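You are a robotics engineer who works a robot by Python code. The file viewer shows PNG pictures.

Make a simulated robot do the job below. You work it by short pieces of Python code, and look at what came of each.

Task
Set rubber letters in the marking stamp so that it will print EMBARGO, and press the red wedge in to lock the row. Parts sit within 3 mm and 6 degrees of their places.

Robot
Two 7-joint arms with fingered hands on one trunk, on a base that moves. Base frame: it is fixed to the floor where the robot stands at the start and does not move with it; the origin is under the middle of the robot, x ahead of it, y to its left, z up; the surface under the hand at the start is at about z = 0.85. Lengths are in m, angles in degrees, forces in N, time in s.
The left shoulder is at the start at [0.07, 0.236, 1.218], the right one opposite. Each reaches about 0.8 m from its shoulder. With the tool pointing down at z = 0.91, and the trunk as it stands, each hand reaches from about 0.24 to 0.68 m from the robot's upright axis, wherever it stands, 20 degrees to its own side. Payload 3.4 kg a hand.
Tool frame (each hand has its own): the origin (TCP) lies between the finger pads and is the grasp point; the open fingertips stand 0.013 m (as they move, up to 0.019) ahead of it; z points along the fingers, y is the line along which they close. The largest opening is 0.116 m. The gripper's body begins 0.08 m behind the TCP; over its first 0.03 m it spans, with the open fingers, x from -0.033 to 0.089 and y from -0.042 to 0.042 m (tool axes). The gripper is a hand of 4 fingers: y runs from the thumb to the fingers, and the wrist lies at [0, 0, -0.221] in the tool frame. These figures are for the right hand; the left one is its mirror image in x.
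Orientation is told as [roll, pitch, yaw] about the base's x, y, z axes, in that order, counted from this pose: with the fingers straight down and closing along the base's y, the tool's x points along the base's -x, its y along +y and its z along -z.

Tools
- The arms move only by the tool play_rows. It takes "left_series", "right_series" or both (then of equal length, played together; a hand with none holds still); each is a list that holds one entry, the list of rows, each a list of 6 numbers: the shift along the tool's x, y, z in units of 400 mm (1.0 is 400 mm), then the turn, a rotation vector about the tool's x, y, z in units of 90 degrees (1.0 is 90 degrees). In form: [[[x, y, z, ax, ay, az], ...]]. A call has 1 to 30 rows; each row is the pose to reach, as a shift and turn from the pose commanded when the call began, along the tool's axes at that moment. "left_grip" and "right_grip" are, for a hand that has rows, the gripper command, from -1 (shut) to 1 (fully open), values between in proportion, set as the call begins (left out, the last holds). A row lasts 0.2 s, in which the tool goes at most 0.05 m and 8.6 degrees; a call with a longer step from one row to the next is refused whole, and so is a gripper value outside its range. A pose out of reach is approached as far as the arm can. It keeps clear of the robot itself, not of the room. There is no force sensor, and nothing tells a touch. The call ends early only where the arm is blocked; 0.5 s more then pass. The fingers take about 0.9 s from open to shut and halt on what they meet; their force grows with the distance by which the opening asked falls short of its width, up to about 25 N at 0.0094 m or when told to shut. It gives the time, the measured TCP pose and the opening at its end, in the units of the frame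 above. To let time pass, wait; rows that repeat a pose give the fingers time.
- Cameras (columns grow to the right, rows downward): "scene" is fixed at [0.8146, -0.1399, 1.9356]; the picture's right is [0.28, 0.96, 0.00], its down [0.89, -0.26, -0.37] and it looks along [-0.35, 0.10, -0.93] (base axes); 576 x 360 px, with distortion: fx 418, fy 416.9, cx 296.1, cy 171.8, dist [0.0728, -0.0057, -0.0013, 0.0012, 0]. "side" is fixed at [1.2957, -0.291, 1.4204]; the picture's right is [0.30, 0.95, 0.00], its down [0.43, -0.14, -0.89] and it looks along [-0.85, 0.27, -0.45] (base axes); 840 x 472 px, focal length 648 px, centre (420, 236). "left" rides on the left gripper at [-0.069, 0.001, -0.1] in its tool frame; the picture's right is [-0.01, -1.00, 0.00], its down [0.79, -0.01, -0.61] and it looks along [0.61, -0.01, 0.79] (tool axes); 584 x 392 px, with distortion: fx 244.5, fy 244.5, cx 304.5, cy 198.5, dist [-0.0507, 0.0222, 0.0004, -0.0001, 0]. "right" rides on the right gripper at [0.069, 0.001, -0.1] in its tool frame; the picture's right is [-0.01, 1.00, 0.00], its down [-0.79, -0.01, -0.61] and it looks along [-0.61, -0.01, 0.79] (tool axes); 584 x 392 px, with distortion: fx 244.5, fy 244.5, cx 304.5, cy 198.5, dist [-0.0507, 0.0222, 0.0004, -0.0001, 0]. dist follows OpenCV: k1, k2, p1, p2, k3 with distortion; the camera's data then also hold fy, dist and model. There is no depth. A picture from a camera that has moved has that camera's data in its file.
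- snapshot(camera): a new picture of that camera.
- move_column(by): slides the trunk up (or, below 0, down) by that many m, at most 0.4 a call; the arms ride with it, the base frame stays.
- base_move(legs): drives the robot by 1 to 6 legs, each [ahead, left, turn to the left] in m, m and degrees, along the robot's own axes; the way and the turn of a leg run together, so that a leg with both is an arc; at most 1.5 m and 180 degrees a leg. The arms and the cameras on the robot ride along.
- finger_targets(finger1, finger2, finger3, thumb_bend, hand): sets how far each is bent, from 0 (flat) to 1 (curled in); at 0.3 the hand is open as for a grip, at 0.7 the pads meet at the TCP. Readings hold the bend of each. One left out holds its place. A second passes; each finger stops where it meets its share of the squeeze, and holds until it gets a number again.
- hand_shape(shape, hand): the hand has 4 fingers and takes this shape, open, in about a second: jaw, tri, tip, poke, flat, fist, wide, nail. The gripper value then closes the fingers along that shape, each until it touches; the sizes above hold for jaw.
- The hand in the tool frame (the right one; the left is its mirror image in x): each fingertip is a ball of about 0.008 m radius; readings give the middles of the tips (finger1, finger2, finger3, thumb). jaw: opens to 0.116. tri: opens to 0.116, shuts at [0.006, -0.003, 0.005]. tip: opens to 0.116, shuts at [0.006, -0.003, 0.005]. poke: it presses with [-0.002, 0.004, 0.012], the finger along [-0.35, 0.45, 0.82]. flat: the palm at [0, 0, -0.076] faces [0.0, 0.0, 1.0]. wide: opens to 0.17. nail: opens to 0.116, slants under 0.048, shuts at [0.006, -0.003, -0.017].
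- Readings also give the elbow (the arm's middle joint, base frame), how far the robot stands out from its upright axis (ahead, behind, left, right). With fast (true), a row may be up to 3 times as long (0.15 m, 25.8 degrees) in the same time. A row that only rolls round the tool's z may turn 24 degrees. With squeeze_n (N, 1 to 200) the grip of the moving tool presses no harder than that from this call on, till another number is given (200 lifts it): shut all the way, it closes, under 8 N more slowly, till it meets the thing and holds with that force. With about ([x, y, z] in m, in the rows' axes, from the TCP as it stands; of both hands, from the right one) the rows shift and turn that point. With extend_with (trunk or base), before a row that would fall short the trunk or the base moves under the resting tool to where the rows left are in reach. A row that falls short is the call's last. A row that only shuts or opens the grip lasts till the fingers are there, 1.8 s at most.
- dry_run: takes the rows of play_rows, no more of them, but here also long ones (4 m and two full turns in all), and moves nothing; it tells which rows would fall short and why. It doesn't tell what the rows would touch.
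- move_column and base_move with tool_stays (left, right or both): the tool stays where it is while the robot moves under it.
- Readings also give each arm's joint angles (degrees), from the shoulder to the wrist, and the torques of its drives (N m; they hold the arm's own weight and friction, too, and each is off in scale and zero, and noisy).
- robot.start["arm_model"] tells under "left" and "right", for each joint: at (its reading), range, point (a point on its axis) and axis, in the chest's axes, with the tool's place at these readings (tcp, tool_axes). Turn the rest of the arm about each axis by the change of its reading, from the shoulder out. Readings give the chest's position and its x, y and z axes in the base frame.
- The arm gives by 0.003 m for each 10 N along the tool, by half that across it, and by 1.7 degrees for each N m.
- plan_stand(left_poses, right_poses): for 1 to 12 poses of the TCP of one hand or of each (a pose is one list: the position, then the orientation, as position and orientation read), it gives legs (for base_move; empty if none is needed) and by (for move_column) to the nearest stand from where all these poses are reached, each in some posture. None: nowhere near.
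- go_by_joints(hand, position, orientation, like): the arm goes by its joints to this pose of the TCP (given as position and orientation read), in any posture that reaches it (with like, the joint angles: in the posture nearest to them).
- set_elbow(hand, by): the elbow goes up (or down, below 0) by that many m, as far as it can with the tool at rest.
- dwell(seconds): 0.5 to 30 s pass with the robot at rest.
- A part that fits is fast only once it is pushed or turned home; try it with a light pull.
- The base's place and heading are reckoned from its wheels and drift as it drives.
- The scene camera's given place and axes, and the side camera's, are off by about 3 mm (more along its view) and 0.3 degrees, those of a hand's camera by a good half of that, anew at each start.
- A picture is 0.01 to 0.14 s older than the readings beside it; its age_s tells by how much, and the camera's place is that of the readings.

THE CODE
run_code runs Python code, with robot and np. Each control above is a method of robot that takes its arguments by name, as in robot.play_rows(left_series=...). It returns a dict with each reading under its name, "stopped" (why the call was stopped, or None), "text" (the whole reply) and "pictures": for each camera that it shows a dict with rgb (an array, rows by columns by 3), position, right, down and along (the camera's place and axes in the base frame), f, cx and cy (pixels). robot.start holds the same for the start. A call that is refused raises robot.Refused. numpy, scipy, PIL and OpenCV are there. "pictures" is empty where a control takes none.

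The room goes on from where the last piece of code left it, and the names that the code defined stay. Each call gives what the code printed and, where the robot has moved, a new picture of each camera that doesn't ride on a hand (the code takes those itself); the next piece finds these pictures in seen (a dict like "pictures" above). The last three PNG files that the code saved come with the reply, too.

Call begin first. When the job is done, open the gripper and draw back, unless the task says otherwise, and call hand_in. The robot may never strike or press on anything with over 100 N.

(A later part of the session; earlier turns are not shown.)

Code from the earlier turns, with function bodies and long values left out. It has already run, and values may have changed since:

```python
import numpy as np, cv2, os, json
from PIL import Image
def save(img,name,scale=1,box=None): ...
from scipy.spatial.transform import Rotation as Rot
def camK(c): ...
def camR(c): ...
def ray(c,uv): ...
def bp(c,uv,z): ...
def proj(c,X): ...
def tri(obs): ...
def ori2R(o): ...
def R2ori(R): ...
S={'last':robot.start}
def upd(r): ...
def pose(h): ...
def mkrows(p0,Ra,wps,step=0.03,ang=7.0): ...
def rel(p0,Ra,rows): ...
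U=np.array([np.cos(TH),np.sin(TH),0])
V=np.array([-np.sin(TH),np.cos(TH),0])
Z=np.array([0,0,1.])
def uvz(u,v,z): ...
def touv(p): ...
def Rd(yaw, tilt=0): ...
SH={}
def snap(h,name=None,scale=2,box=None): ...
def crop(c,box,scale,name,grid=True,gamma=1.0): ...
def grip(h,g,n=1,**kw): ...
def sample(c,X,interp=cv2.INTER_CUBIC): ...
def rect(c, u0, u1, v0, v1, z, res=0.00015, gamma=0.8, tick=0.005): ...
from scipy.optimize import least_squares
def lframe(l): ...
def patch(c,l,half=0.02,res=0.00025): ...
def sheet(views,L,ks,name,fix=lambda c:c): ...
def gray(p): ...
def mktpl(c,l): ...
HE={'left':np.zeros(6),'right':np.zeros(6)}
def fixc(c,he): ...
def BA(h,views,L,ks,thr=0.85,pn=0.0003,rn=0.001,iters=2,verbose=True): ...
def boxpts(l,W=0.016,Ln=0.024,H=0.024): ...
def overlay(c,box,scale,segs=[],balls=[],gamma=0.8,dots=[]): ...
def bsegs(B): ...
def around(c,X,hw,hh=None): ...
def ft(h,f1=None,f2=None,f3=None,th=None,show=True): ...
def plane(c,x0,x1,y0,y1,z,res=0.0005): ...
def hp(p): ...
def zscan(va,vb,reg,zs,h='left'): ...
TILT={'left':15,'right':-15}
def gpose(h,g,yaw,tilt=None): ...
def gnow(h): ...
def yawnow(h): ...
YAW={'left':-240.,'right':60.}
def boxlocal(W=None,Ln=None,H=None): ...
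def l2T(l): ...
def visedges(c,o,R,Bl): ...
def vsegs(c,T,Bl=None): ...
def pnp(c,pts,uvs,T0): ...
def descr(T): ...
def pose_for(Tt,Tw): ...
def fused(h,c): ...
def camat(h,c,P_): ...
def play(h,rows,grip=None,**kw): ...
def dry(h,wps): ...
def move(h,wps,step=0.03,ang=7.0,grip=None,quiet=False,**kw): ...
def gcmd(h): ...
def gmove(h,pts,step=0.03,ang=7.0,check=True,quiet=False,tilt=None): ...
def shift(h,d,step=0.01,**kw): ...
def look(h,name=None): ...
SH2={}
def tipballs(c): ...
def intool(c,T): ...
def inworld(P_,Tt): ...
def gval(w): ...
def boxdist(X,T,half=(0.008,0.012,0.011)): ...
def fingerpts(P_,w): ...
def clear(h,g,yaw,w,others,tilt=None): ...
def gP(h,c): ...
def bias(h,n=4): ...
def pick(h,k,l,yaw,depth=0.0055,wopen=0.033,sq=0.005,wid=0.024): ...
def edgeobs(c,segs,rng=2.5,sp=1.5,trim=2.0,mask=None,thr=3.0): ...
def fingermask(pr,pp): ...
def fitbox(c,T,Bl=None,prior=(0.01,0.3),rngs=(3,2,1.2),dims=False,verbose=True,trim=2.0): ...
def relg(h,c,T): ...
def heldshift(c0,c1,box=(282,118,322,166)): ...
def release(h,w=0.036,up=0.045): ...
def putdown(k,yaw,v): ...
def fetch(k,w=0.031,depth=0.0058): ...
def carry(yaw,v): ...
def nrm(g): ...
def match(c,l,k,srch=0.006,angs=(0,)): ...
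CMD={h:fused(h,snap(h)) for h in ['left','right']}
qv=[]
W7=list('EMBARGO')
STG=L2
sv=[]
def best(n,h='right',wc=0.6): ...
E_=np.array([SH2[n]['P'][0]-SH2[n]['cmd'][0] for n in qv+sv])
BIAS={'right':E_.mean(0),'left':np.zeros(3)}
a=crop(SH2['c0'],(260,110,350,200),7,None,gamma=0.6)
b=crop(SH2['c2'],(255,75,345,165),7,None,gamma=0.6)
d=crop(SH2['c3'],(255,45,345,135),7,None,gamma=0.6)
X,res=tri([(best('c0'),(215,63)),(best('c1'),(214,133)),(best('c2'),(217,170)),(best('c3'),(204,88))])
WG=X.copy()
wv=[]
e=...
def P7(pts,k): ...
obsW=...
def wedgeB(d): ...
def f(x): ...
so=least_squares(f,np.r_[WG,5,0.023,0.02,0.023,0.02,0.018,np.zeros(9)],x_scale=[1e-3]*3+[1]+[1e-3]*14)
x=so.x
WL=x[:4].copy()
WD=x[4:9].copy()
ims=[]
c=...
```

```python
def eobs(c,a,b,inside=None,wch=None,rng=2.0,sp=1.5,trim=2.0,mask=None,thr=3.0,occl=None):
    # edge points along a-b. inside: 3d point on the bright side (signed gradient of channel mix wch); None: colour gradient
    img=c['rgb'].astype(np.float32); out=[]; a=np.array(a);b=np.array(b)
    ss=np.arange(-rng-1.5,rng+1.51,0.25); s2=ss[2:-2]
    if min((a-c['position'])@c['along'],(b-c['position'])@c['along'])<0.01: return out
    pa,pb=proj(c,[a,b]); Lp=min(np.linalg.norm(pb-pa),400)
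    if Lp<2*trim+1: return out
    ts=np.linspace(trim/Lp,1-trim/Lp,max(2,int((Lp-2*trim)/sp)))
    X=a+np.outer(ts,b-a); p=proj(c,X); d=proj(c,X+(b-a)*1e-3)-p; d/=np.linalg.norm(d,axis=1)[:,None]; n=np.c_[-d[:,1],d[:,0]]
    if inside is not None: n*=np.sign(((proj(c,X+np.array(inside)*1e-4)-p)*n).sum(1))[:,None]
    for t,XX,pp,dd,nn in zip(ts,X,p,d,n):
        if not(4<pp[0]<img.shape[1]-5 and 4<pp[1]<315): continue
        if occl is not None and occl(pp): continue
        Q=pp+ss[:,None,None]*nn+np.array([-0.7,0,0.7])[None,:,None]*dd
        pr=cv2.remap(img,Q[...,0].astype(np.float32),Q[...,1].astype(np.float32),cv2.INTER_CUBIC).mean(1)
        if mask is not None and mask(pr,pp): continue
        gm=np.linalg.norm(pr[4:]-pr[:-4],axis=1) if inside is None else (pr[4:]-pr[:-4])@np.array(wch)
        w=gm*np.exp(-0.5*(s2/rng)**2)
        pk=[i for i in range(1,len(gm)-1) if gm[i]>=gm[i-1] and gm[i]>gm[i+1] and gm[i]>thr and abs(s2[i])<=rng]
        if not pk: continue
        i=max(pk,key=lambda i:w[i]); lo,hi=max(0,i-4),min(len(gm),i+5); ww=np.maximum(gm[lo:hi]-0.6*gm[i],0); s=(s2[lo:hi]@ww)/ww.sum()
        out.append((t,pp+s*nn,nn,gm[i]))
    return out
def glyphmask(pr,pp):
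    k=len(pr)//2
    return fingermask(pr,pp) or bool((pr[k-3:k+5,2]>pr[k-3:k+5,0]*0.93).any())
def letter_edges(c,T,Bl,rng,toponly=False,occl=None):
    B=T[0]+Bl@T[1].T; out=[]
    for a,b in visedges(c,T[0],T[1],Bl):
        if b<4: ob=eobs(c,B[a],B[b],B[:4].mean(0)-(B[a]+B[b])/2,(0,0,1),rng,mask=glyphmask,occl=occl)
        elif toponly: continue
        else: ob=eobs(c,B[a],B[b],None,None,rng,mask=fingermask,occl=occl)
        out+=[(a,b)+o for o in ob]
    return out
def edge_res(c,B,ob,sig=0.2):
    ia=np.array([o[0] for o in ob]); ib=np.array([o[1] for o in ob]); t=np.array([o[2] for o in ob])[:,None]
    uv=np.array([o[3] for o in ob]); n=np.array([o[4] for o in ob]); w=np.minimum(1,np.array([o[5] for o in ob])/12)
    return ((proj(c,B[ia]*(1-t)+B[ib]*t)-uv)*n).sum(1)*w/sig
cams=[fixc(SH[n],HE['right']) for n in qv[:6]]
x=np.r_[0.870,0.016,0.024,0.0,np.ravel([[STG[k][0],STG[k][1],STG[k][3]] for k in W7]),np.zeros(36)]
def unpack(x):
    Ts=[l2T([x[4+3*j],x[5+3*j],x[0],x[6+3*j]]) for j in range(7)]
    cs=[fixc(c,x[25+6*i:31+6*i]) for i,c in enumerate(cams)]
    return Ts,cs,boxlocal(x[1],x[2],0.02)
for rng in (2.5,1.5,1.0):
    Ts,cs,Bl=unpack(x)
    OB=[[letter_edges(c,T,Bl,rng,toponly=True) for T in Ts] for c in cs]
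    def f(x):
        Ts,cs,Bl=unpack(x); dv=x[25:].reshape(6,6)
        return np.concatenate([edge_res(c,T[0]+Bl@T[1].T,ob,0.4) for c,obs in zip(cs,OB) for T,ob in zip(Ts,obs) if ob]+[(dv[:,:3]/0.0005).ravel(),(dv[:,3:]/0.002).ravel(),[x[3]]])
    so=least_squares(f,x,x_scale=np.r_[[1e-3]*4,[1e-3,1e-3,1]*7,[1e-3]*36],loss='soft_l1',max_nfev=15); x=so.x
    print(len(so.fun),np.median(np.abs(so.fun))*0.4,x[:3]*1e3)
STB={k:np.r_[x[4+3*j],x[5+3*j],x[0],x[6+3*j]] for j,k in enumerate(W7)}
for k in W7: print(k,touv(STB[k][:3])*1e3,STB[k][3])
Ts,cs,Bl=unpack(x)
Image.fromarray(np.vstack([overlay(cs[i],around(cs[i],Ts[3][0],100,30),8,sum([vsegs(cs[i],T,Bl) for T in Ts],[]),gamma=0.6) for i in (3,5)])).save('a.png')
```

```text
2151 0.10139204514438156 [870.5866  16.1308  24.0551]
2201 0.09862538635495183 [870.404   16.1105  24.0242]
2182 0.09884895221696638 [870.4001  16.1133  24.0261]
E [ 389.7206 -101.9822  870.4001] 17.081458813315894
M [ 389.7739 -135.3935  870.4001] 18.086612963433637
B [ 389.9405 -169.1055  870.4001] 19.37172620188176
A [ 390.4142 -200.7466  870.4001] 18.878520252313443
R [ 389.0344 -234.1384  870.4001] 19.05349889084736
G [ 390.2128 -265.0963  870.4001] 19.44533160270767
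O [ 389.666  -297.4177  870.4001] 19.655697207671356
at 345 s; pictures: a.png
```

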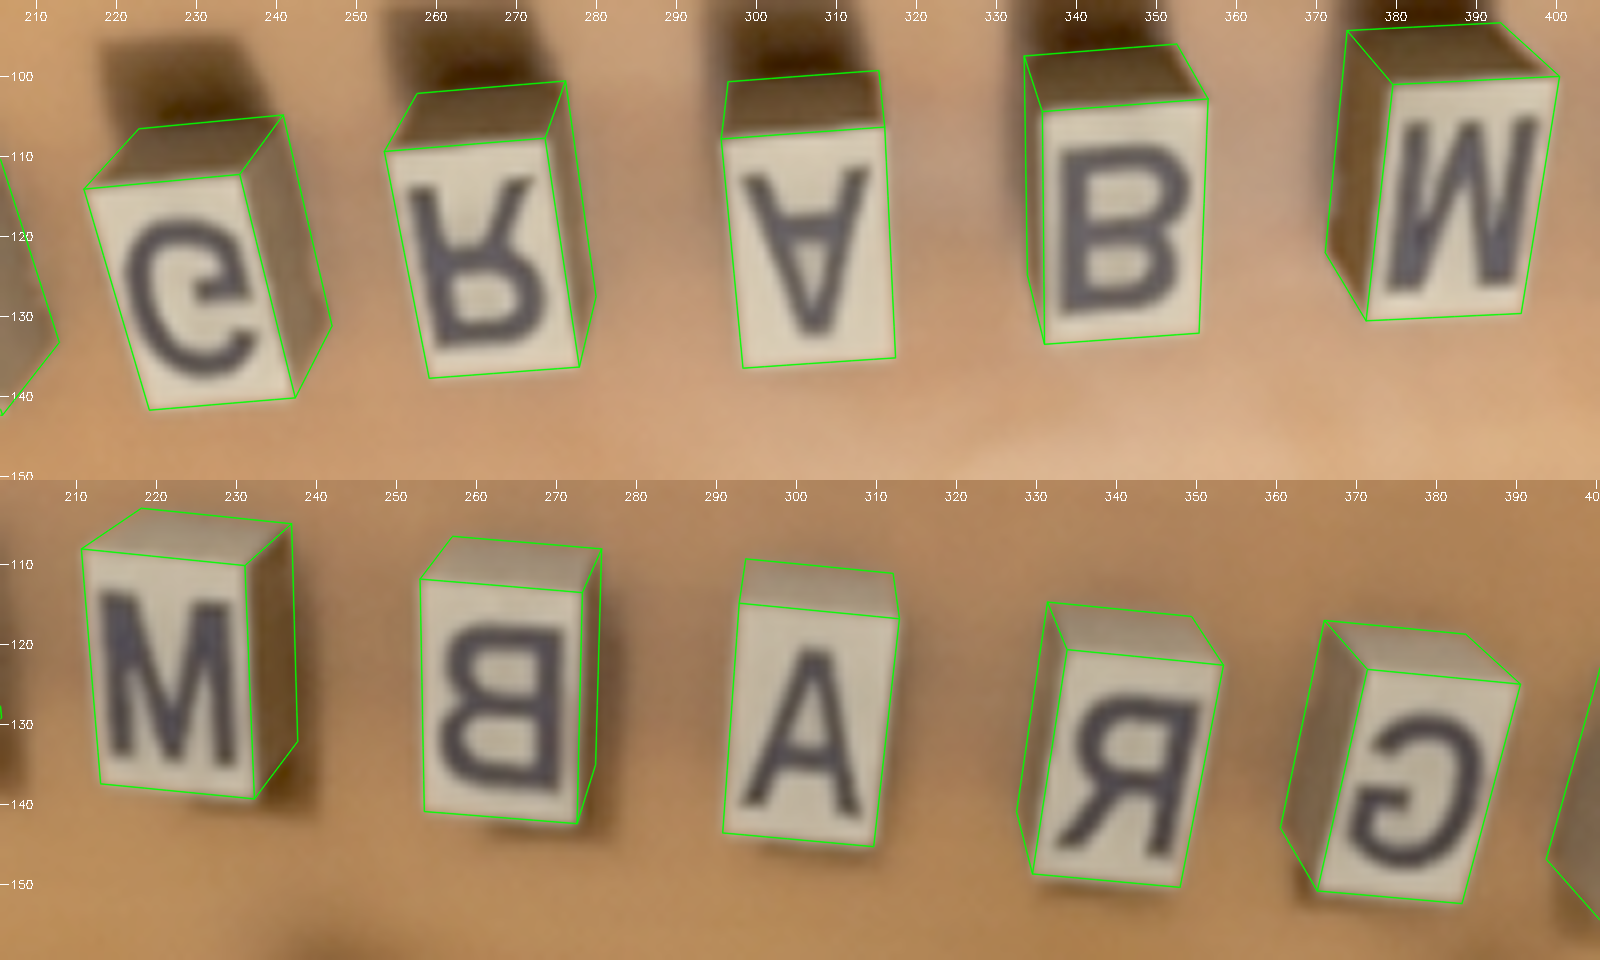

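```python
LH=0.020
SPN=['Li','Wi','Lo','Wo','D','yr','wr','zr','xe','Lf','Wf']
SP0=np.array([0.134,0.0255,0.141,0.033,0.010,0.0055,0.003,-0.007,-0.045,0.133,0.025])
def stampB(p):
    Li,Wi,Lo,Wo,D,yr,wr,zr,xe,Lf,Wf=p
    q=lambda L,W,z:[[-L/2,W/2,z],[L/2,W/2,z],[L/2,-W/2,z],[-L/2,-W/2,z]]
    return np.array(q(Li,Wi,0)+q(Lo,Wo,0)+q(Lf,Wf,-D)+[[xe,yr+wr/2,zr],[Lf/2,yr+wr/2,zr],[Lf/2,yr-wr/2,zr],[xe,yr-wr/2,zr]])
YEL=(0.3,0.7,-1.0); GRN=(0,1,0)
def stamp_edges(c,T,p,rng,occl=None,which=('in','out','floor','rib'),xr=None):
    Bl=stampB(p); B=T[0]+Bl@T[1].T; cl=T[1].T@(c['position']-T[0]); out=[]
    nrm_=[np.array(v,float) for v in [(0,1,0),(1,0,0),(0,-1,0),(-1,0,0)]]
    def vis_in(Xl): # seen through the mouth
        s=(0-Xl[2])/(cl[2]-Xl[2]); Q=Xl+(cl-Xl)*s
        return abs(Q[0])<p[0]/2-0.0009 and abs(Q[1])<p[1]/2-0.0009
    def add(a,b,ins,w,chk=False,tag=''):
        for o in eobs(c,B[a],B[b],T[1]@ins,w,rng,sp=2.5,trim=4,mask=fingermask,occl=occl):
            Xl=Bl[a]+(Bl[b]-Bl[a])*o[0]
            if chk and not vis_in(Xl): continue
            if xr is not None and tag in('rib','floor') and not(xr[0]<Xl[0]<xr[1]): continue
            out.append((a,b)+o)
    for i in range(4):
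        j=(i+1)%4; n=nrm_[i]
        if 'in' in which: add(i,j,n,GRN)
        if 'out' in which: add(4+i,4+j,-n,YEL)
        if 'floor' in which: add(8+i,8+j,n,(0.5,0.5,-1.2),True,'floor')
        if 'rib' in which and i!=1: add(12+i,12+j,-n,YEL,True,'rib')
    return out
svs=sv+['c7']; cams=[best(n) for n in svs]; nv=len(cams)
x=np.r_[uvz(0.4333,-0.5097,0.9485),18.9,SP0,np.zeros(6*nv)]
def unpack(x): return l2T(x[:4]),x[4:15],[fixc(c,x[15+6*i:21+6*i]) for i,c in enumerate(cams)]
for rng in (3.0,2.0,1.5,1.2):
    T,p,cs=unpack(x); OB=[stamp_edges(c,T,p,rng) for c in cs]
    def f(x):
        T,p,cs=unpack(x); B=T[0]+stampB(p)@T[1].T; dv=x[15:].reshape(nv,6)
        return np.concatenate([edge_res(c,B,ob,0.6) for c,ob in zip(cs,OB)]+[(dv[:,:3]/0.0006).ravel(),(dv[:,3:]/0.002).ravel(),(p-SP0)/0.003])
    so=least_squares(f,x,x_scale=np.r_[[1e-3]*3,1,[1e-3]*(11+6*nv)],loss='soft_l1',max_nfev=15); x=so.x
    print(len(so.fun),round(np.median(np.abs(so.fun))*0.6,3),touv(x[:3])*1e3,round(x[3],2),dict(zip(SPN,np.round(x[4:15]*1e3,2).tolist())))
ST=x[:4].copy(); SP=x[4:15].copy(); print(np.round(x[15:].reshape(nv,6)[:,:3]*1e3,1).T)
def stamp_segs(T,p=None):
    B=T[0]+stampB(SP if p is None else p)@T[1].T
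    return [(B[k+i],B[k+(i+1)%4]) for k in (0,4,8,12) for i in range(4)]
T,p,cs=unpack(x)
Image.fromarray(np.hstack([overlay(cs[i],(250,0,360,290),4,stamp_segs(T),gamma=0.6) for i in (1,3,4)])).save('a.png')
Image.fromarray(np.vstack([overlay(cs[i],(160,60,460,160),4,stamp_segs(T),gamma=0.6) for i in (5,6)])).save('b.png')
```

```text
5082 0.225 [ 432.8145 -509.7961  949.0462] 18.84 {'Li': 134.67, 'Wi': 26.16, 'Lo': 141.02, 'Wo': 32.71, 'D': 9.12, 'yr': 5.45, 'wr': 3.05, 'zr': -6.33, 'xe': -45.4, 'Lf': 134.27, 'Wf': 26.21}
4592 0.2 [ 432.9284 -509.7203  948.6653] 18.86 {'Li': 134.8, 'Wi': 26.27, 'Lo': 141.08, 'Wo': 32.85, 'D': 10.39, 'yr': 5.49, 'wr': 3.06, 'zr': -6.6, 'xe': -45.15, 'Lf': 135.92, 'Wf': 27.07}
4291 0.181 [ 432.939  -509.7785  948.7047] 18.88 {'Li': 134.74, 'Wi': 26.3, 'Lo': 140.98, 'Wo': 32.84, 'D': 10.81, 'yr': 5.51, 'wr': 3.06, 'zr': -6.64, 'xe': -44.63, 'Lf': 136.59, 'Wf': 27.47}
4109 0.171 [ 432.9603 -509.6639  948.5889] 18.88 {'Li': 134.9, 'Wi': 26.33, 'Lo': 141.17, 'Wo': 32.85, 'D': 10.47, 'yr': 5.52, 'wr': 3.06, 'zr': -6.66, 'xe': -45.03, 'Lf': 135.99, 'Wf': 27.29}
[[-0.   0.2  0.6  0.2  0.6 -0.3 -0.1 -0.3]
 [-0.3  0.1  0.6 -0.7  0.1  0.2 -0.8  0.4]
 [ 0.2 -0.4  0.5  0.3 -0.4  0.2 -0.8 -0.1]]
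at 345 s; pictures: a.png, b.png
```

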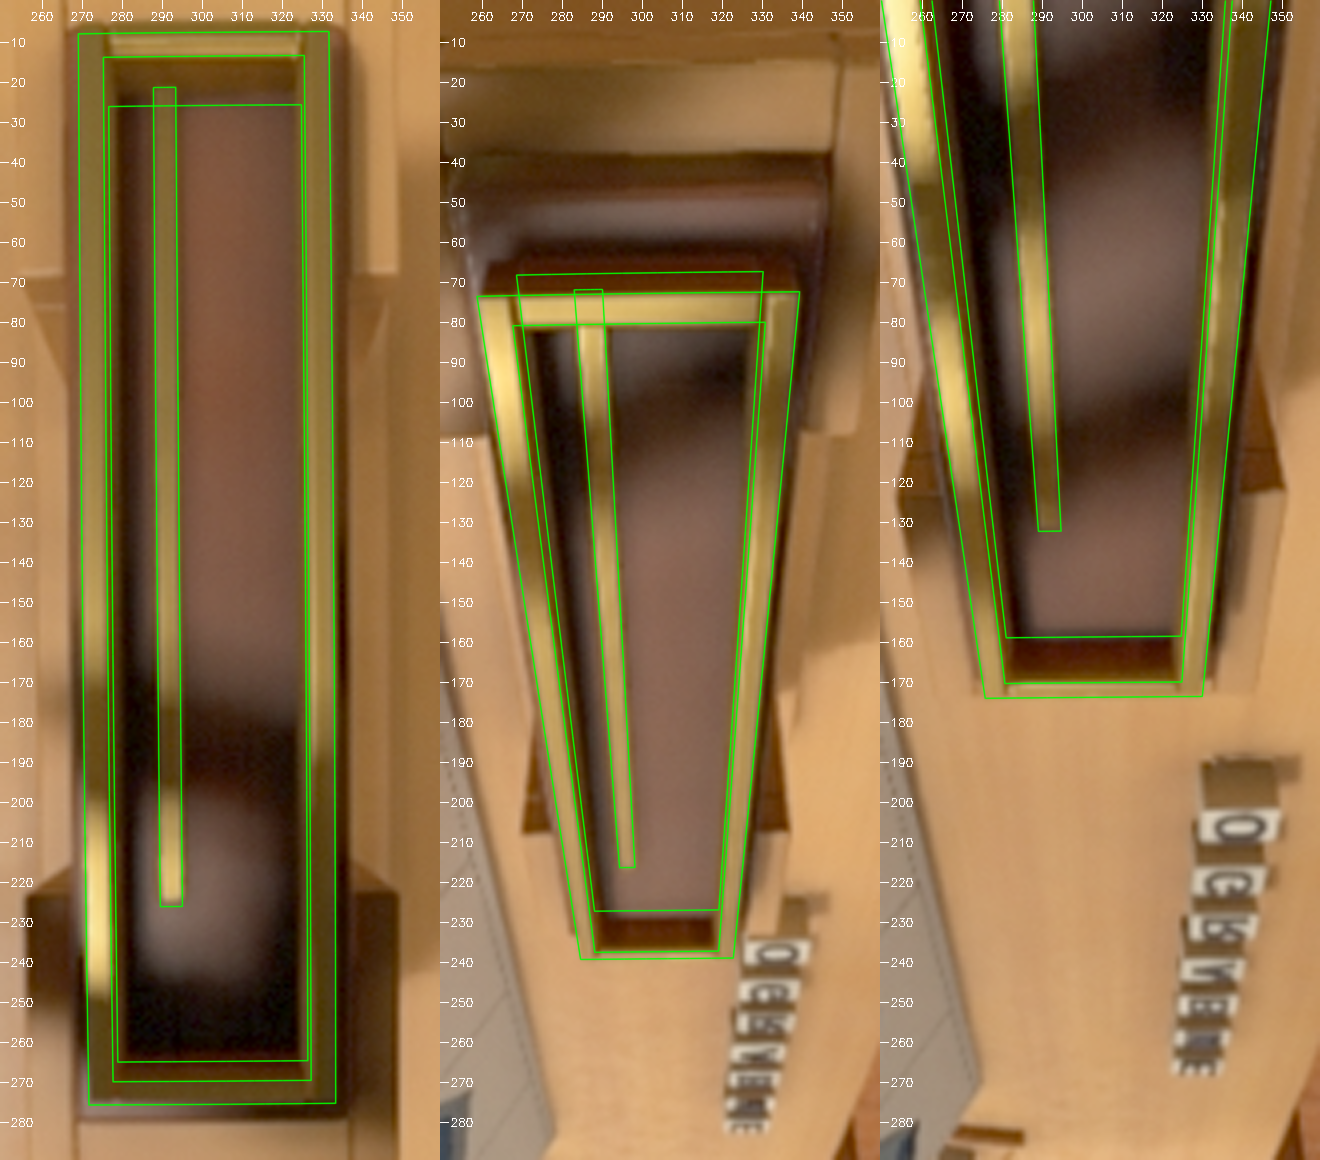

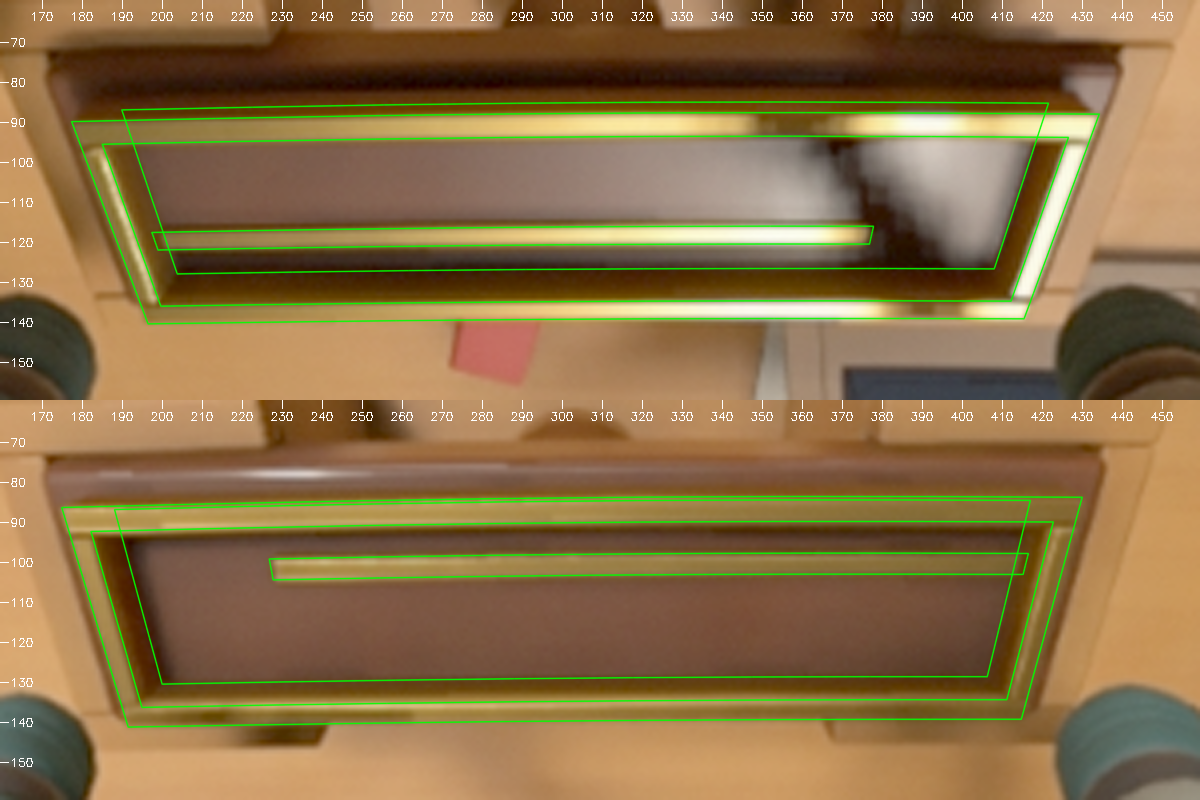

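```python
SP[4]=0.0094; SP[9]=0.133; SP[10]=0.0248
TILT['right']=-20
def fitletter(c,T,sp=(0.003,0.003,0.001),sr=(0.01,0.01,0.1),rngs=(3.5,2,1.2),Bl=None,toponly=False,occl=None,edges=None):
    Bl=boxlocal() if Bl is None else Bl; T0=T; x=np.zeros(6); edges=edges or letter_edges
    mk=lambda x:(T0[0]+T0[1]@x[:3],T0[1]@Rot.from_rotvec(x[3:6]).as_matrix())
    for rng in rngs:
        ob=edges(c,mk(x),Bl,rng,toponly,occl)
        def f(x):
            T=mk(x); return np.r_[edge_res(c,T[0]+Bl@T[1].T,ob,0.5),x[:3]/sp,x[3:]/sr]
        so=least_squares(f,x,x_scale=[1e-3]*3+[0.02]*3,loss='soft_l1'); x=so.x
    return mk(x),(len(ob),round(float(np.median(np.abs(so.fun[:len(ob)]))*0.5),2))
def occmask(c,boxes,dil=3):
    M=np.zeros(c['rgb'].shape[:2],np.uint8)
    for B in boxes:
        if ((B-c['position'])@c['along']).min()<0.01: continue
        cv2.fillConvexPoly(M,cv2.convexHull(np.round(proj(c,B)).astype(np.int32)),1)
    p,R=c['P']
    for t in c['tips']:
        s=np.sign(t[1])
        for k,rad in zip(np.linspace(0,0.045,12),np.linspace(0.0085,0.013,12)):
            X=p+R@(t+np.array([0,s*0.66,-0.75])*k); uv=proj(c,X)[0]; d=(X-c['position'])@c['along']
            cv2.circle(M,(int(uv[0]),int(uv[1])),int(rad*244.5/d*1.08),1,-1)
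    M=cv2.dilate(M,np.ones((2*dil+1,2*dil+1),np.uint8))
    return lambda pp: M[int(round(pp[1])),int(round(pp[0]))]>0
def fitstamp(c,occl=None,rngs=(3.5,2.2,1.4),l0=None):
    l0=ST if l0 is None else l0
    x=np.zeros(4); Bl=stampB(SP)
    for rng in rngs:
        ob=stamp_edges(c,l2T(l0+x),SP,rng,occl,which=('in','out','rib'))
        def f(x):
            T=l2T(l0+x); return np.r_[edge_res(c,T[0]+Bl@T[1].T,ob,0.7),(l0+x-ST)[:3]/0.001,(l0+x-ST)[3]/0.2]
        so=least_squares(f,x,x_scale=[1e-3]*3+[1],loss='soft_l1'); x=so.x
    return l0+x,(len(ob),round(float(np.median(np.abs(so.fun[:len(ob)]))*0.7),2))
def lookb(name='tmp'):
    look('right',name); return best(name,wc=0.5)
def yawof(T): return np.degrees(np.arctan2(T[1][1,1],T[1][0,1]))
def measure_staged(c,k):
    m=match(c,np.r_[STG[k][:3],STB[k][3]+(STG[k][3]-STB[k][3])*0],k)
    l=STB[k].copy(); l[:2]+=m[1][:2]-STG[k][:2]
    others=[l2T(STB[j])[0]+boxlocal()@l2T(STB[j])[1].T for j in STB if j!=k and STB[j][:3]@V<STB[k][:3]@V]
    T,q=fitletter(c,l2T(l),occl=occmask(c,others,2)); return T,q
grip('right',gval(0.034),n=5)
gmove('right',[(uvz(0.43,-0.53,1.0),108.9),(uvz(0.40,-0.33,1.0),108.9),(uvz(0.39,-0.2,0.94),108.9),(STB['E'][:3]+Z*0.05,108.9),(STB['E'][:3]+Z*0.018,STB['E'][3]+90)])
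c=lookb(); T,q=measure_staged(c,'E'); print(descr(T),q,touv(T[0]-gP('right',c))*1e3)
Image.fromarray(overlay(c,(220,40,390,200),6,vsegs(c,T),tipballs(c),gamma=0.6)).save('a.png')
```

```text
right g [ 389.7 -102.   888.4] err [1.6 1.9 0.5] rot [-0.5 -0.1 -0. ] w 0.0343 q [69.8, 22.2, -110.3, 114.7, -116.9, 54.6, 81.9]
uvz [ 389.1 -102.3  870.1] yaw 16.8 tilt(about rt,up) -0.1 -0.1 (92, 0.09) [ -0.7492  -1.1194 -18.2878]
at 352 s; pictures: scene, side, a.png
```

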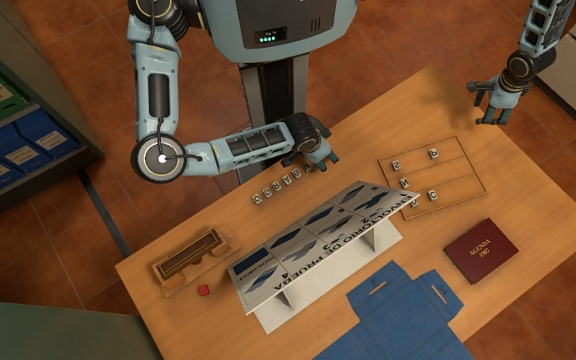

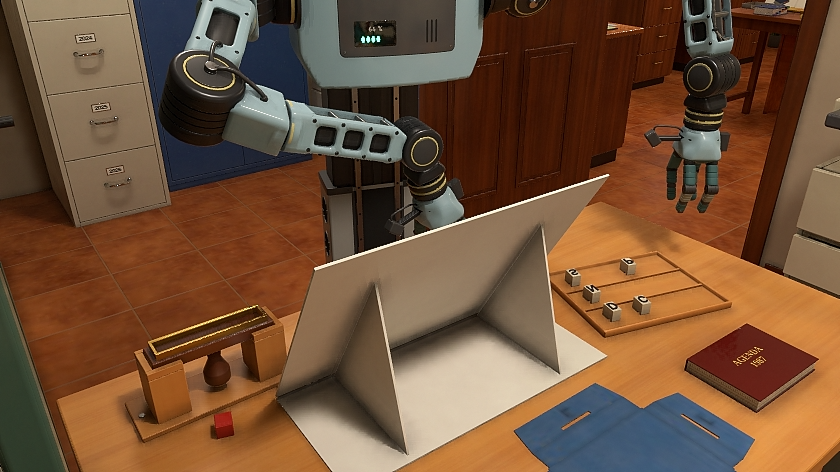

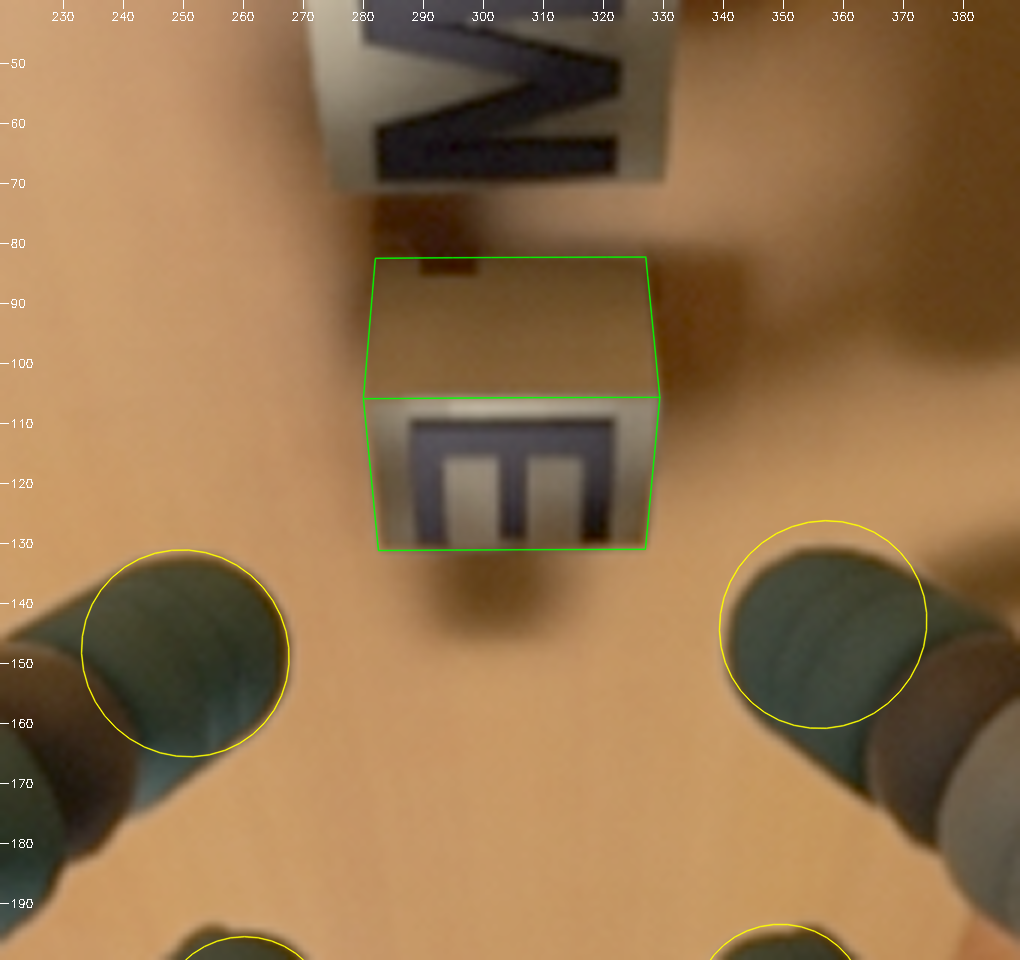

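```python
def rpick(k,depth=0.003,sq=0.005):
    h='right'; ims=[]
    c=lookb(); T,q=measure_staged(c,k); d=T[0]-Z*depth-gP(h,c); yaw=yawof(T)+90-(yawof((0,c['P'][1]))-YAW[h]+0 if False else 0)
    g=gcmd(h)+d
    gmove(h,[(np.r_[g[:2],gcmd(h)[2]-0.004],yaw),(g+Z*0.002,yaw)],step=0.008,check=False,quiet=True)
    for i in range(3):
        c=lookb(); T,q=measure_staged(c,k); d=T[0]-Z*depth-gP(h,c); print('  offset',np.round(touv(d)*1e3,2),q)
        if abs(d@U)<0.0004 and abs(d@V)<0.0007 and abs(d[2])<0.0006: break
        shift(h,d,quiet=True)
    ims.append(overlay(c,(245,90,365,190),5,vsegs(c,T),gamma=0.6)); Tt=intool(c,T)
    r=grip(h,gval(0.024-sq),n=4)
    shift(h,Z*0.03,step=0.01,quiet=True)
    c=lookb('held'); T,q=fitletter(c,inworld(c['P'],Tt),sp=(0.001,0.001,0.001),sr=(0.05,0.05,0.05))
    print('held',descr(T),q,'rel',np.round(touv(T[0]-gP(h,c))*1e3,2),r['right_grip_width'])
    ims.append(overlay(c,(245,90,365,190),5,vsegs(c,T),gamma=0.6))
    STB.pop(k)
    return intool(c,T),np.hstack(ims)
HT,im=rpick('E'); Image.fromarray(im).save('a.png')
```

```text
offset [ 0.54  1.45 -1.39] (104, 0.08)
  offset [0.41 0.96 0.18] (107, 0.15)
  offset [-0.44 -0.42 -0.6 ] (98, 0.11)
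held uvz [ 388.4 -100.6  899.4] yaw 17.3 tilt(about rt,up) 0.9 -0.9 (83, 0.09) rel [0.12 0.47 2.25] 0.0205
at 359 s; pictures: scene, side, a.png
```

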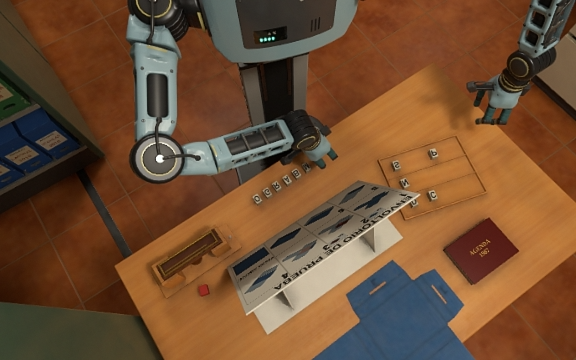

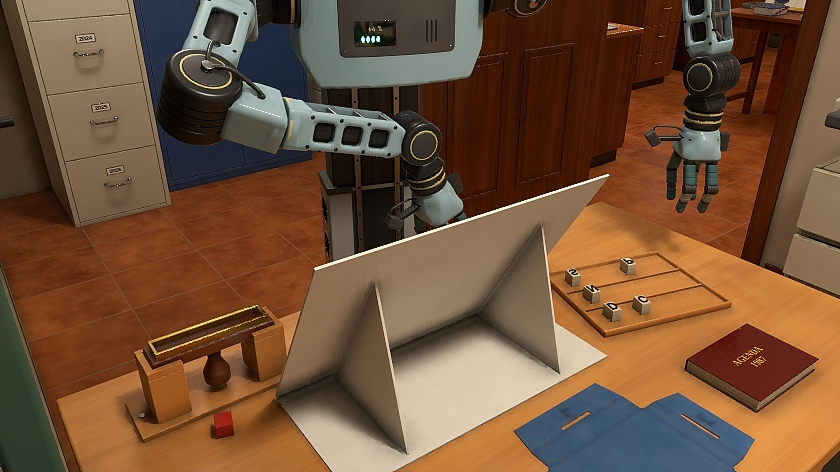

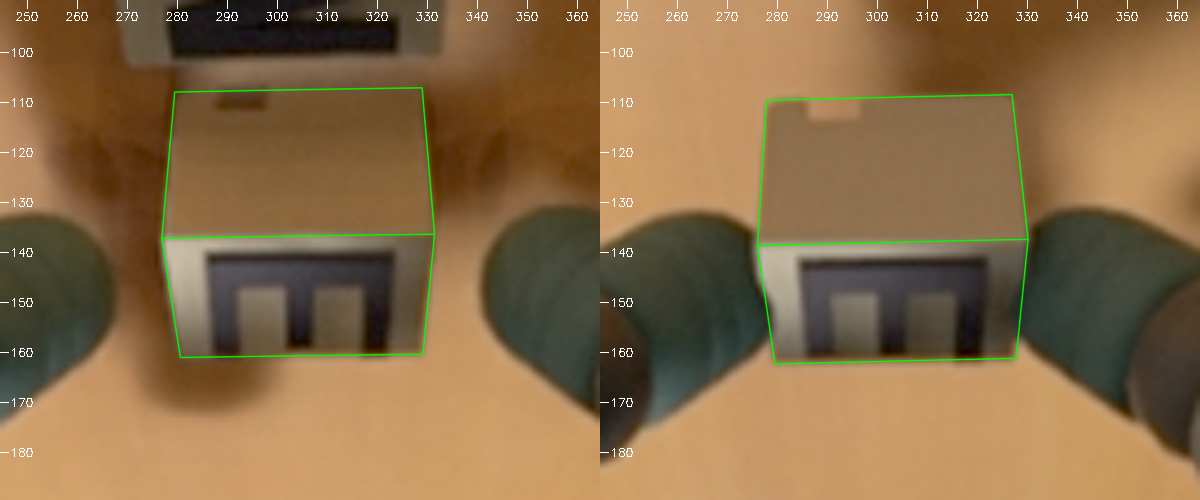

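```python
PLACED={}   # letter -> x position (stamp frame) of its centre
DEP=0.0094
def slotT(l,x,zb):
    # letter top-centre pose when its bottom is zb above the rim, at stamp-x x
    o,R=l2T(l); return (o+R@np.array([x,0,zb+LH]),R)
def placed_boxes(l):
    out=[]
    for k,x in PLACED.items():
        T=slotT(l,x,-DEP); Bl=boxlocal(); Bl[:4,2]+=0.0012; out.append(T[0]+Bl@T[1].T)
    return out
HB=[None]; HEDG=[None]
def state(name='tmp',refit=True):
    global HT
    c=lookb(name); T=inworld(c['P'],HT); Bl=boxlocal() if HB[0] is None else HB[0]
    q=None
    l,qs=fitstamp(c,occmask(c,placed_boxes(ST)+[T[0]+Bl@T[1].T],3))
    if refit:
        o,R=l2T(l); 
        rim=[o+np.array([[sx,sy*0.0165,z] for sx in(0.066,0.0705) for sy in(-1,1) for z in(0,-0.009)])@R.T]
        zb=(R.T@(T[0]-o))[2]-LH
        oc=occmask({**c,'tips':[]},placed_boxes(l)+rim,2)
        T,q=fitletter(c,T,sp=(0.001,0.001,0.001),sr=(0.03,0.03,0.03),rngs=(2.5,1.5,1.2),occl=oc,Bl=Bl,toponly=zb<-0.001,edges=HEDG[0]); HT=intool(c,T)
    o,R=l2T(l); Rr=R.T@T[1]; H=-Bl[4,2]
    bot=R.T@(T[0]-H*T[1][:,2]-o); top=R.T@(T[0]-o); rv=Rot.from_matrix(Rr).as_rotvec(degrees=True)
    print('  bottom xyz',np.round(bot*1e3,2),'top',np.round(top*1e3,2),'rot',np.round(rv,1),'| stamp d',np.round(touv((l-ST)[:3])*1e3,1),round((l-ST)[3],2),qs,q)
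    return dict(c=c,l=l,T=T,bot=bot,top=top,rv=rv,R=R)
def show(s,box=(225,20,385,250),scale=4):
    return overlay(s['c'],box,scale,vsegs(s['c'],s['T'],HB[0])+stamp_segs(l2T(s['l']))[:8]+stamp_segs(l2T(s['l']))[12:],gamma=0.6)
def tostamp(x,zb=0.006):
    g=gcmd('right')
    gmove('right',[(np.r_[g[:2],0.93],108.9),(uvz(0.41,-0.31,0.995),108.9),(uvz(0.433,-0.5097-x,0.995),108.9)],quiet=True)
    P_=pose_for(HT,slotT(ST,x,zb)); P_=(P_[0]-BIAS['right'],P_[1])
    move('right',[P_],step=0.01)
tostamp(0.0555)
s=state('s0'); Image.fromarray(show(s,scale=5)).save('a.png')
```

```text
right g [ 433.9 -565.5  972.6] err [-0.9  1.3 -0.6] rot [-0.1 -0.1 -0.2] w 0.0183 q [79.2, 69.2, -96.1, 80.1, -70.5, 77.5, -12.1]
  bottom xyz [55.62  0.14  6.99] top [56.25  0.68 26.97] rot [-1.5  1.8 -0.4] | stamp d [-0.4 -0.  -0. ] -0.05 (149, 0.16) (107, 0.18)
at 366 s; pictures: scene, side, a.png
```

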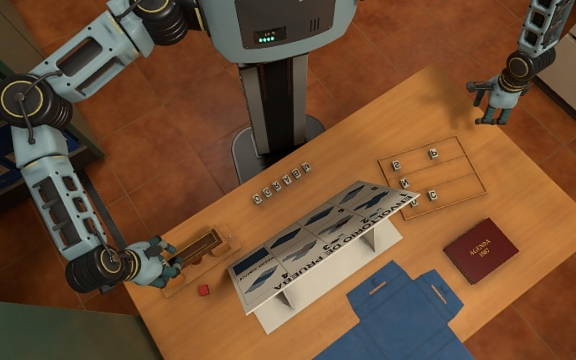

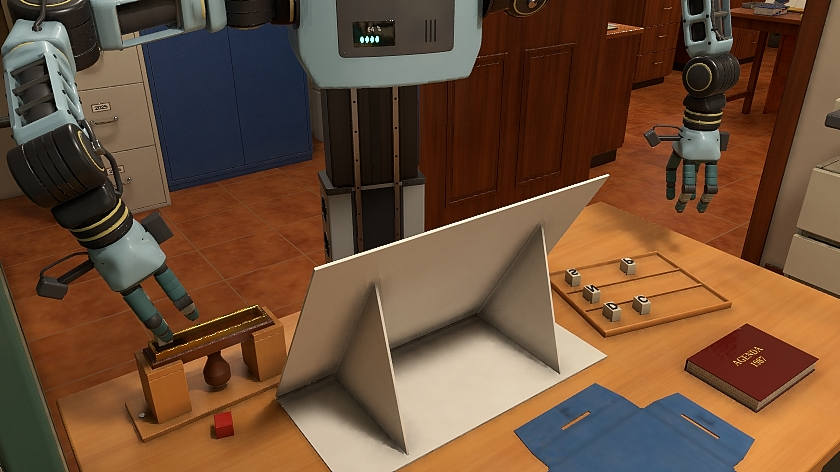

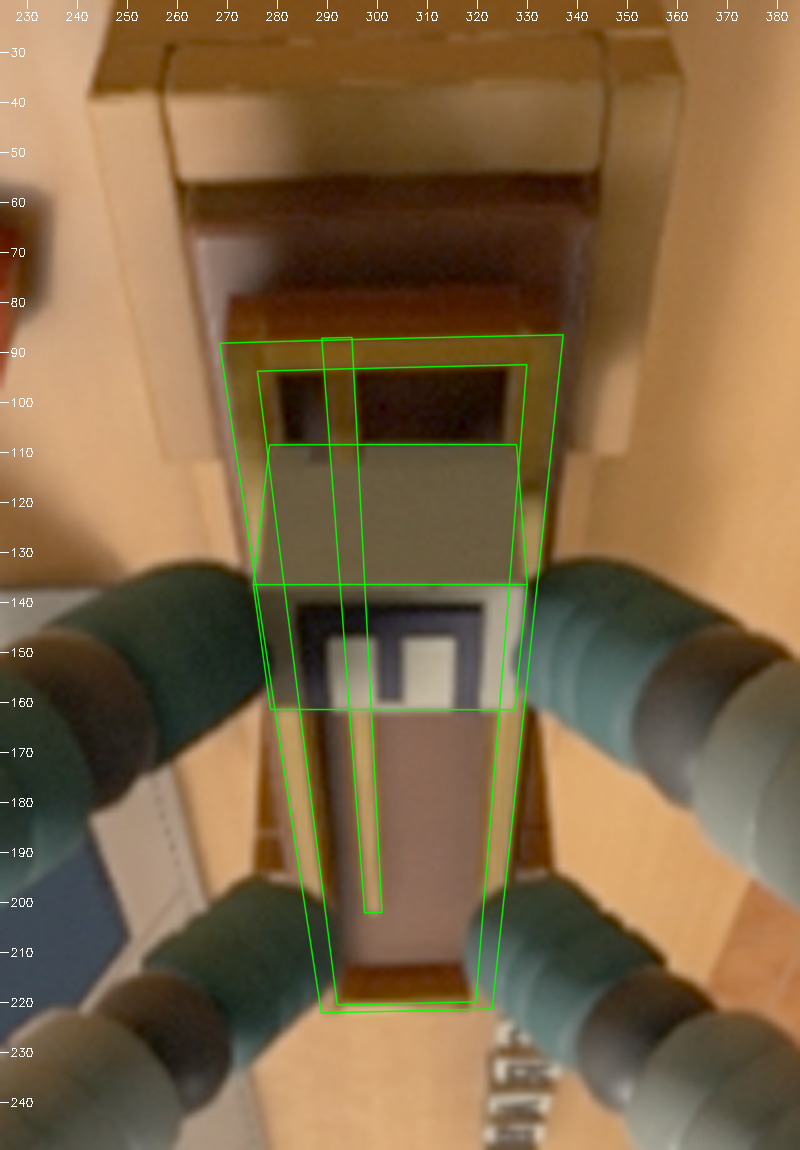

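```python
def corr(s,x,zb,y=0.0,rot=True,gain=1.0,step=0.004):
    p,R=CMD['right']; H=LH if HB[0] is None else -HB[0][4,2]
    tgt=np.array([s['bot'][0] if x is None else x,s['bot'][1] if y is None else y,s['bot'][2] if zb is None else zb])
    d=s['R']@((tgt-s['bot'])*gain)
    if rot:
        dR=Rot.from_rotvec(-s['R']@s['rv']*0.8,degrees=True).as_matrix(); piv=p+R@(HT[0]-H*HT[1][:,2])
        p=piv+dR@(p-piv); R=dR@R
    return move('right',[(p+d,R)],step=step,quiet=True)
corr(s,0.0555,0.003); s=state()
corr(s,0.0555,0.0015,rot=np.abs(s['rv']).max()>0.8); s=state(); ims=[show(s,(245,60,365,190),5)]
print(S['last']['right_joint torques'])
```

```text
bottom xyz [54.64 -0.24  2.04] top [54.75 -0.35 22.04] rot [ 0.3  0.3 -0. ] | stamp d [-0.3 -1.   1.6] 0.02 (142, 0.16) (91, 0.19)
  bottom xyz [56.16 -0.23  2.89] top [56.51 -0.89 22.88] rot [ 1.9  1.  -1.2] | stamp d [-0.2 -0.2  0. ] -0.03 (125, 0.18) (93, 0.14)
[11.75, 1.7, 4.08, 0.38, 0.25, 0.02, -0.1]
at 368 s; pictures: scene, side
```

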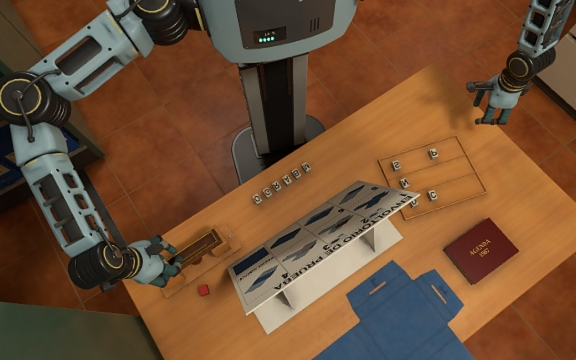

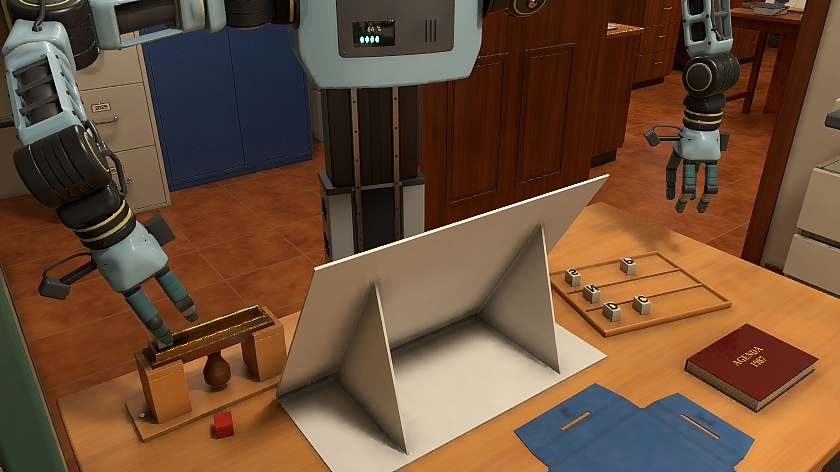

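```python
ims=[]
for i in range(4):
    upd(robot.dwell(seconds=0.5)); s=state('j%d'%i); ims.append(show(s,(260,75,345,175),5))
    print(proj(s['c'],s['T'][0]+boxlocal()[[1,2,5,6]]@s['T'][1].T).round(1).ravel(),S['last']['right_bend'])
Image.fromarray(np.hstack(ims)).save('a.png')
```

```text
bottom xyz [56.17 -0.07  2.94] top [56.5  -0.96 22.91] rot [ 2.5  1.  -1.5] | stamp d [-0.1 -0.2 -0.1] -0.08 (143, 0.14) (98, 0.12)
[276.5 136.9 331.5 136.  277.6 109.  327.1 108.4] [0.63, 0.64, 0.65, 0.63]
  bottom xyz [56.25 -0.12  3.16] top [56.6  -0.81 23.15] rot [ 2.   1.  -2.1] | stamp d [-0.1 -0.2  0. ] -0.07 (124, 0.16) (104, 0.18)
[276.2 136.7 331.4 136.6 277.8 108.7 327.4 108.9] [0.63, 0.67, 0.68, 0.63]
  bottom xyz [56.27 -0.21  3.06] top [56.7  -0.76 23.05] rot [ 1.5  1.3 -1.8] | stamp d [-0.1 -0.2 -0. ] -0.07 (135, 0.13) (111, 0.11)
[276.  136.1 331.2 136.2 277.9 108.4 327.5 108.7] [0.63, 0.65, 0.66, 0.63]
  bottom xyz [56.41 -0.09  3.36] top [56.79 -0.92 23.34] rot [ 2.4  1.1 -1.8] | stamp d [-0.1 -0.1 -0.1] -0.11 (147, 0.14) (100, 0.14)
[276.5 136.8 331.6 136.3 277.7 108.9 327.3 108.7] [0.63, 0.64, 0.65, 0.62]
at 370 s; pictures: scene, side, a.png
```

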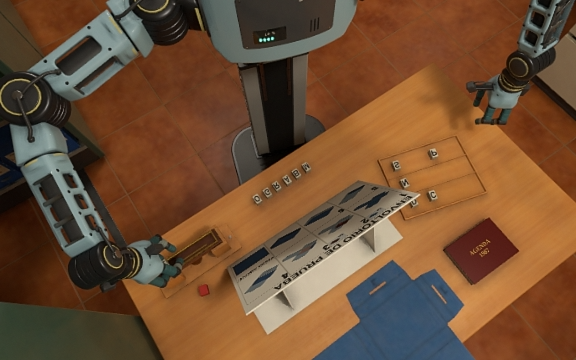

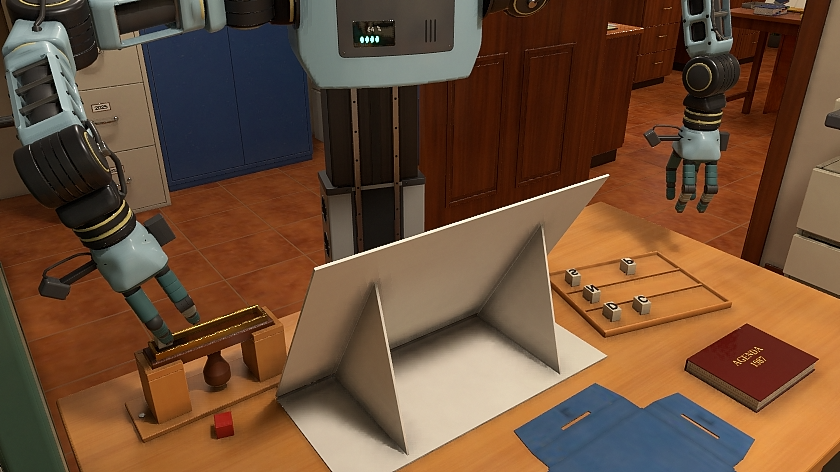

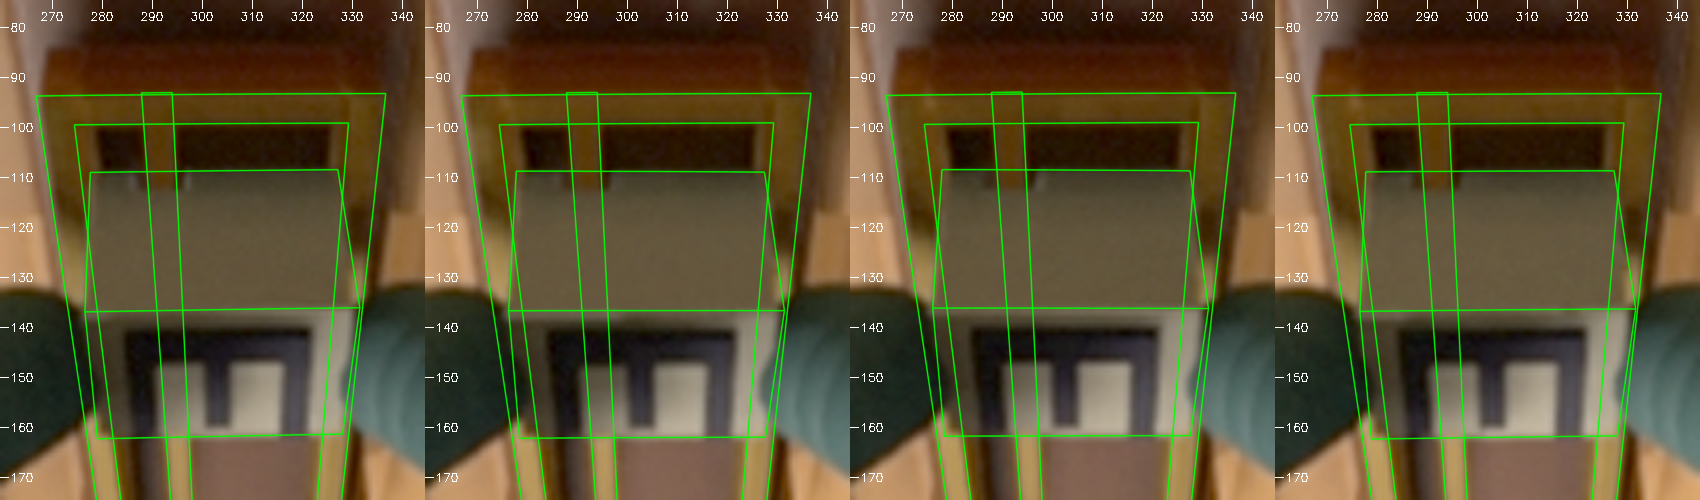

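```python
c=best('held',wc=0.5); T,q=fitletter(c,inworld(c['P'],HT),sp=(0.002,0.002,0.002),sr=(0.05,0.05,0.05),rngs=(3,2,1.2,1.2)); HT0=intool(c,T); print(descr(T),q,touv(T[0]-gP('right',c))*1e3)
def refit_held(c,T0,Bl,oc,toponly):
    # small, ray-constrained update of the held block
    x=np.zeros(6); Rc=camR(c); v=T0[0]-c['position']; v/=np.linalg.norm(v); e1=c['right']-v*(v@c['right']); e1/=np.linalg.norm(e1); A=np.c_[e1,np.cross(v,e1),v]
    mk=lambda x:(T0[0]+A@x[:3],Rot.from_rotvec(A@x[3:]).as_matrix()@T0[1])
    edges=HEDG[0] or letter_edges
    for rng in (2.5,1.5,1.2):
        ob=edges(c,mk(x),Bl,rng,toponly,oc)
        def f(x):
            T=mk(x); return np.r_[edge_res(c,T[0]+Bl@T[1].T,ob,0.9),x[:3]/[0.0006,0.0006,0.00005],x[3:]/[0.006,0.002,0.015]]
        so=least_squares(f,x,x_scale=[1e-3]*3+[0.02]*3,loss='soft_l1'); x=so.x
    return mk(x),(len(ob),round(float(np.median(np.abs(so.fun[:len(ob)]))*0.9),2),np.round(x[:2]*1e3,2).tolist())
def state(name='tmp'):
    global HT
    c=lookb(name); T=inworld(c['P'],HT0); Bl=boxlocal() if HB[0] is None else HB[0]; H=-Bl[4,2]
    l,qs=fitstamp(c,occmask(c,placed_boxes(ST)+[T[0]+Bl@T[1].T],3))
    o,R=l2T(l)
    rim=[o+np.array([[sx,sy*0.0165,z] for sx in(0.066,0.0705) for sy in(-1,1) for z in(0,-0.009)])@R.T]
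    zb=(R.T@(T[0]-o))[2]-H
    T,q=refit_held(c,T,Bl,occmask({**c,'tips':[]},placed_boxes(l)+rim,2),zb<-0.001); HT=intool(c,T)
    bot=R.T@(T[0]-H*T[1][:,2]-o); top=R.T@(T[0]-o); rv=Rot.from_matrix(R.T@T[1]).as_rotvec(degrees=True)
    print('  bottom',np.round(bot*1e3,2),'top',np.round(top*1e3,2),'rot',np.round(rv,1),'| st',np.round(touv((l-ST)[:3])*1e3,1),qs,q)
    return dict(c=c,l=l,T=T,bot=bot,top=top,rv=rv,R=R)
s=state(); ims=[show(s,(260,75,345,175),5)]
upd(robot.dwell(seconds=0.5)); s=state()
corr(s,0.0555,0.0008,rot=np.abs(s['rv']).max()>1.0); s=state(); ims.append(show(s,(260,75,345,175),5))
Image.fromarray(np.hstack(ims)).save('a.png')
```

```text
uvz [ 388.4 -100.7  899.5] yaw 17.4 tilt(about rt,up) 0.9 -0.8 (87, 0.1) [0.1172 0.4215 2.2948]
  bottom [55.55 -0.44  1.91] top [55.11 -0.84 21.9 ] rot [ 1.2 -1.3  0.2] | st [-0.1 -0.1 -0.2] (148, 0.15) (91, 0.31, [0.14, -0.09])
  bottom [55.37 -0.36  1.77] top [55.06 -0.79 21.77] rot [ 1.2 -0.9  0.2] | st [-0.1 -0.2 -0.1] (129, 0.17) (92, 0.32, [0.08, -0.14])
  bottom [56.03  1.01  1.08] top [55.83  0.89 21.08] rot [ 0.3 -0.6  0.2] | st [ 0.  -0.1 -0.1] (134, 0.11) (94, 0.22, [0.02, -0.04])
at 371 s; pictures: scene, side, a.png
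```

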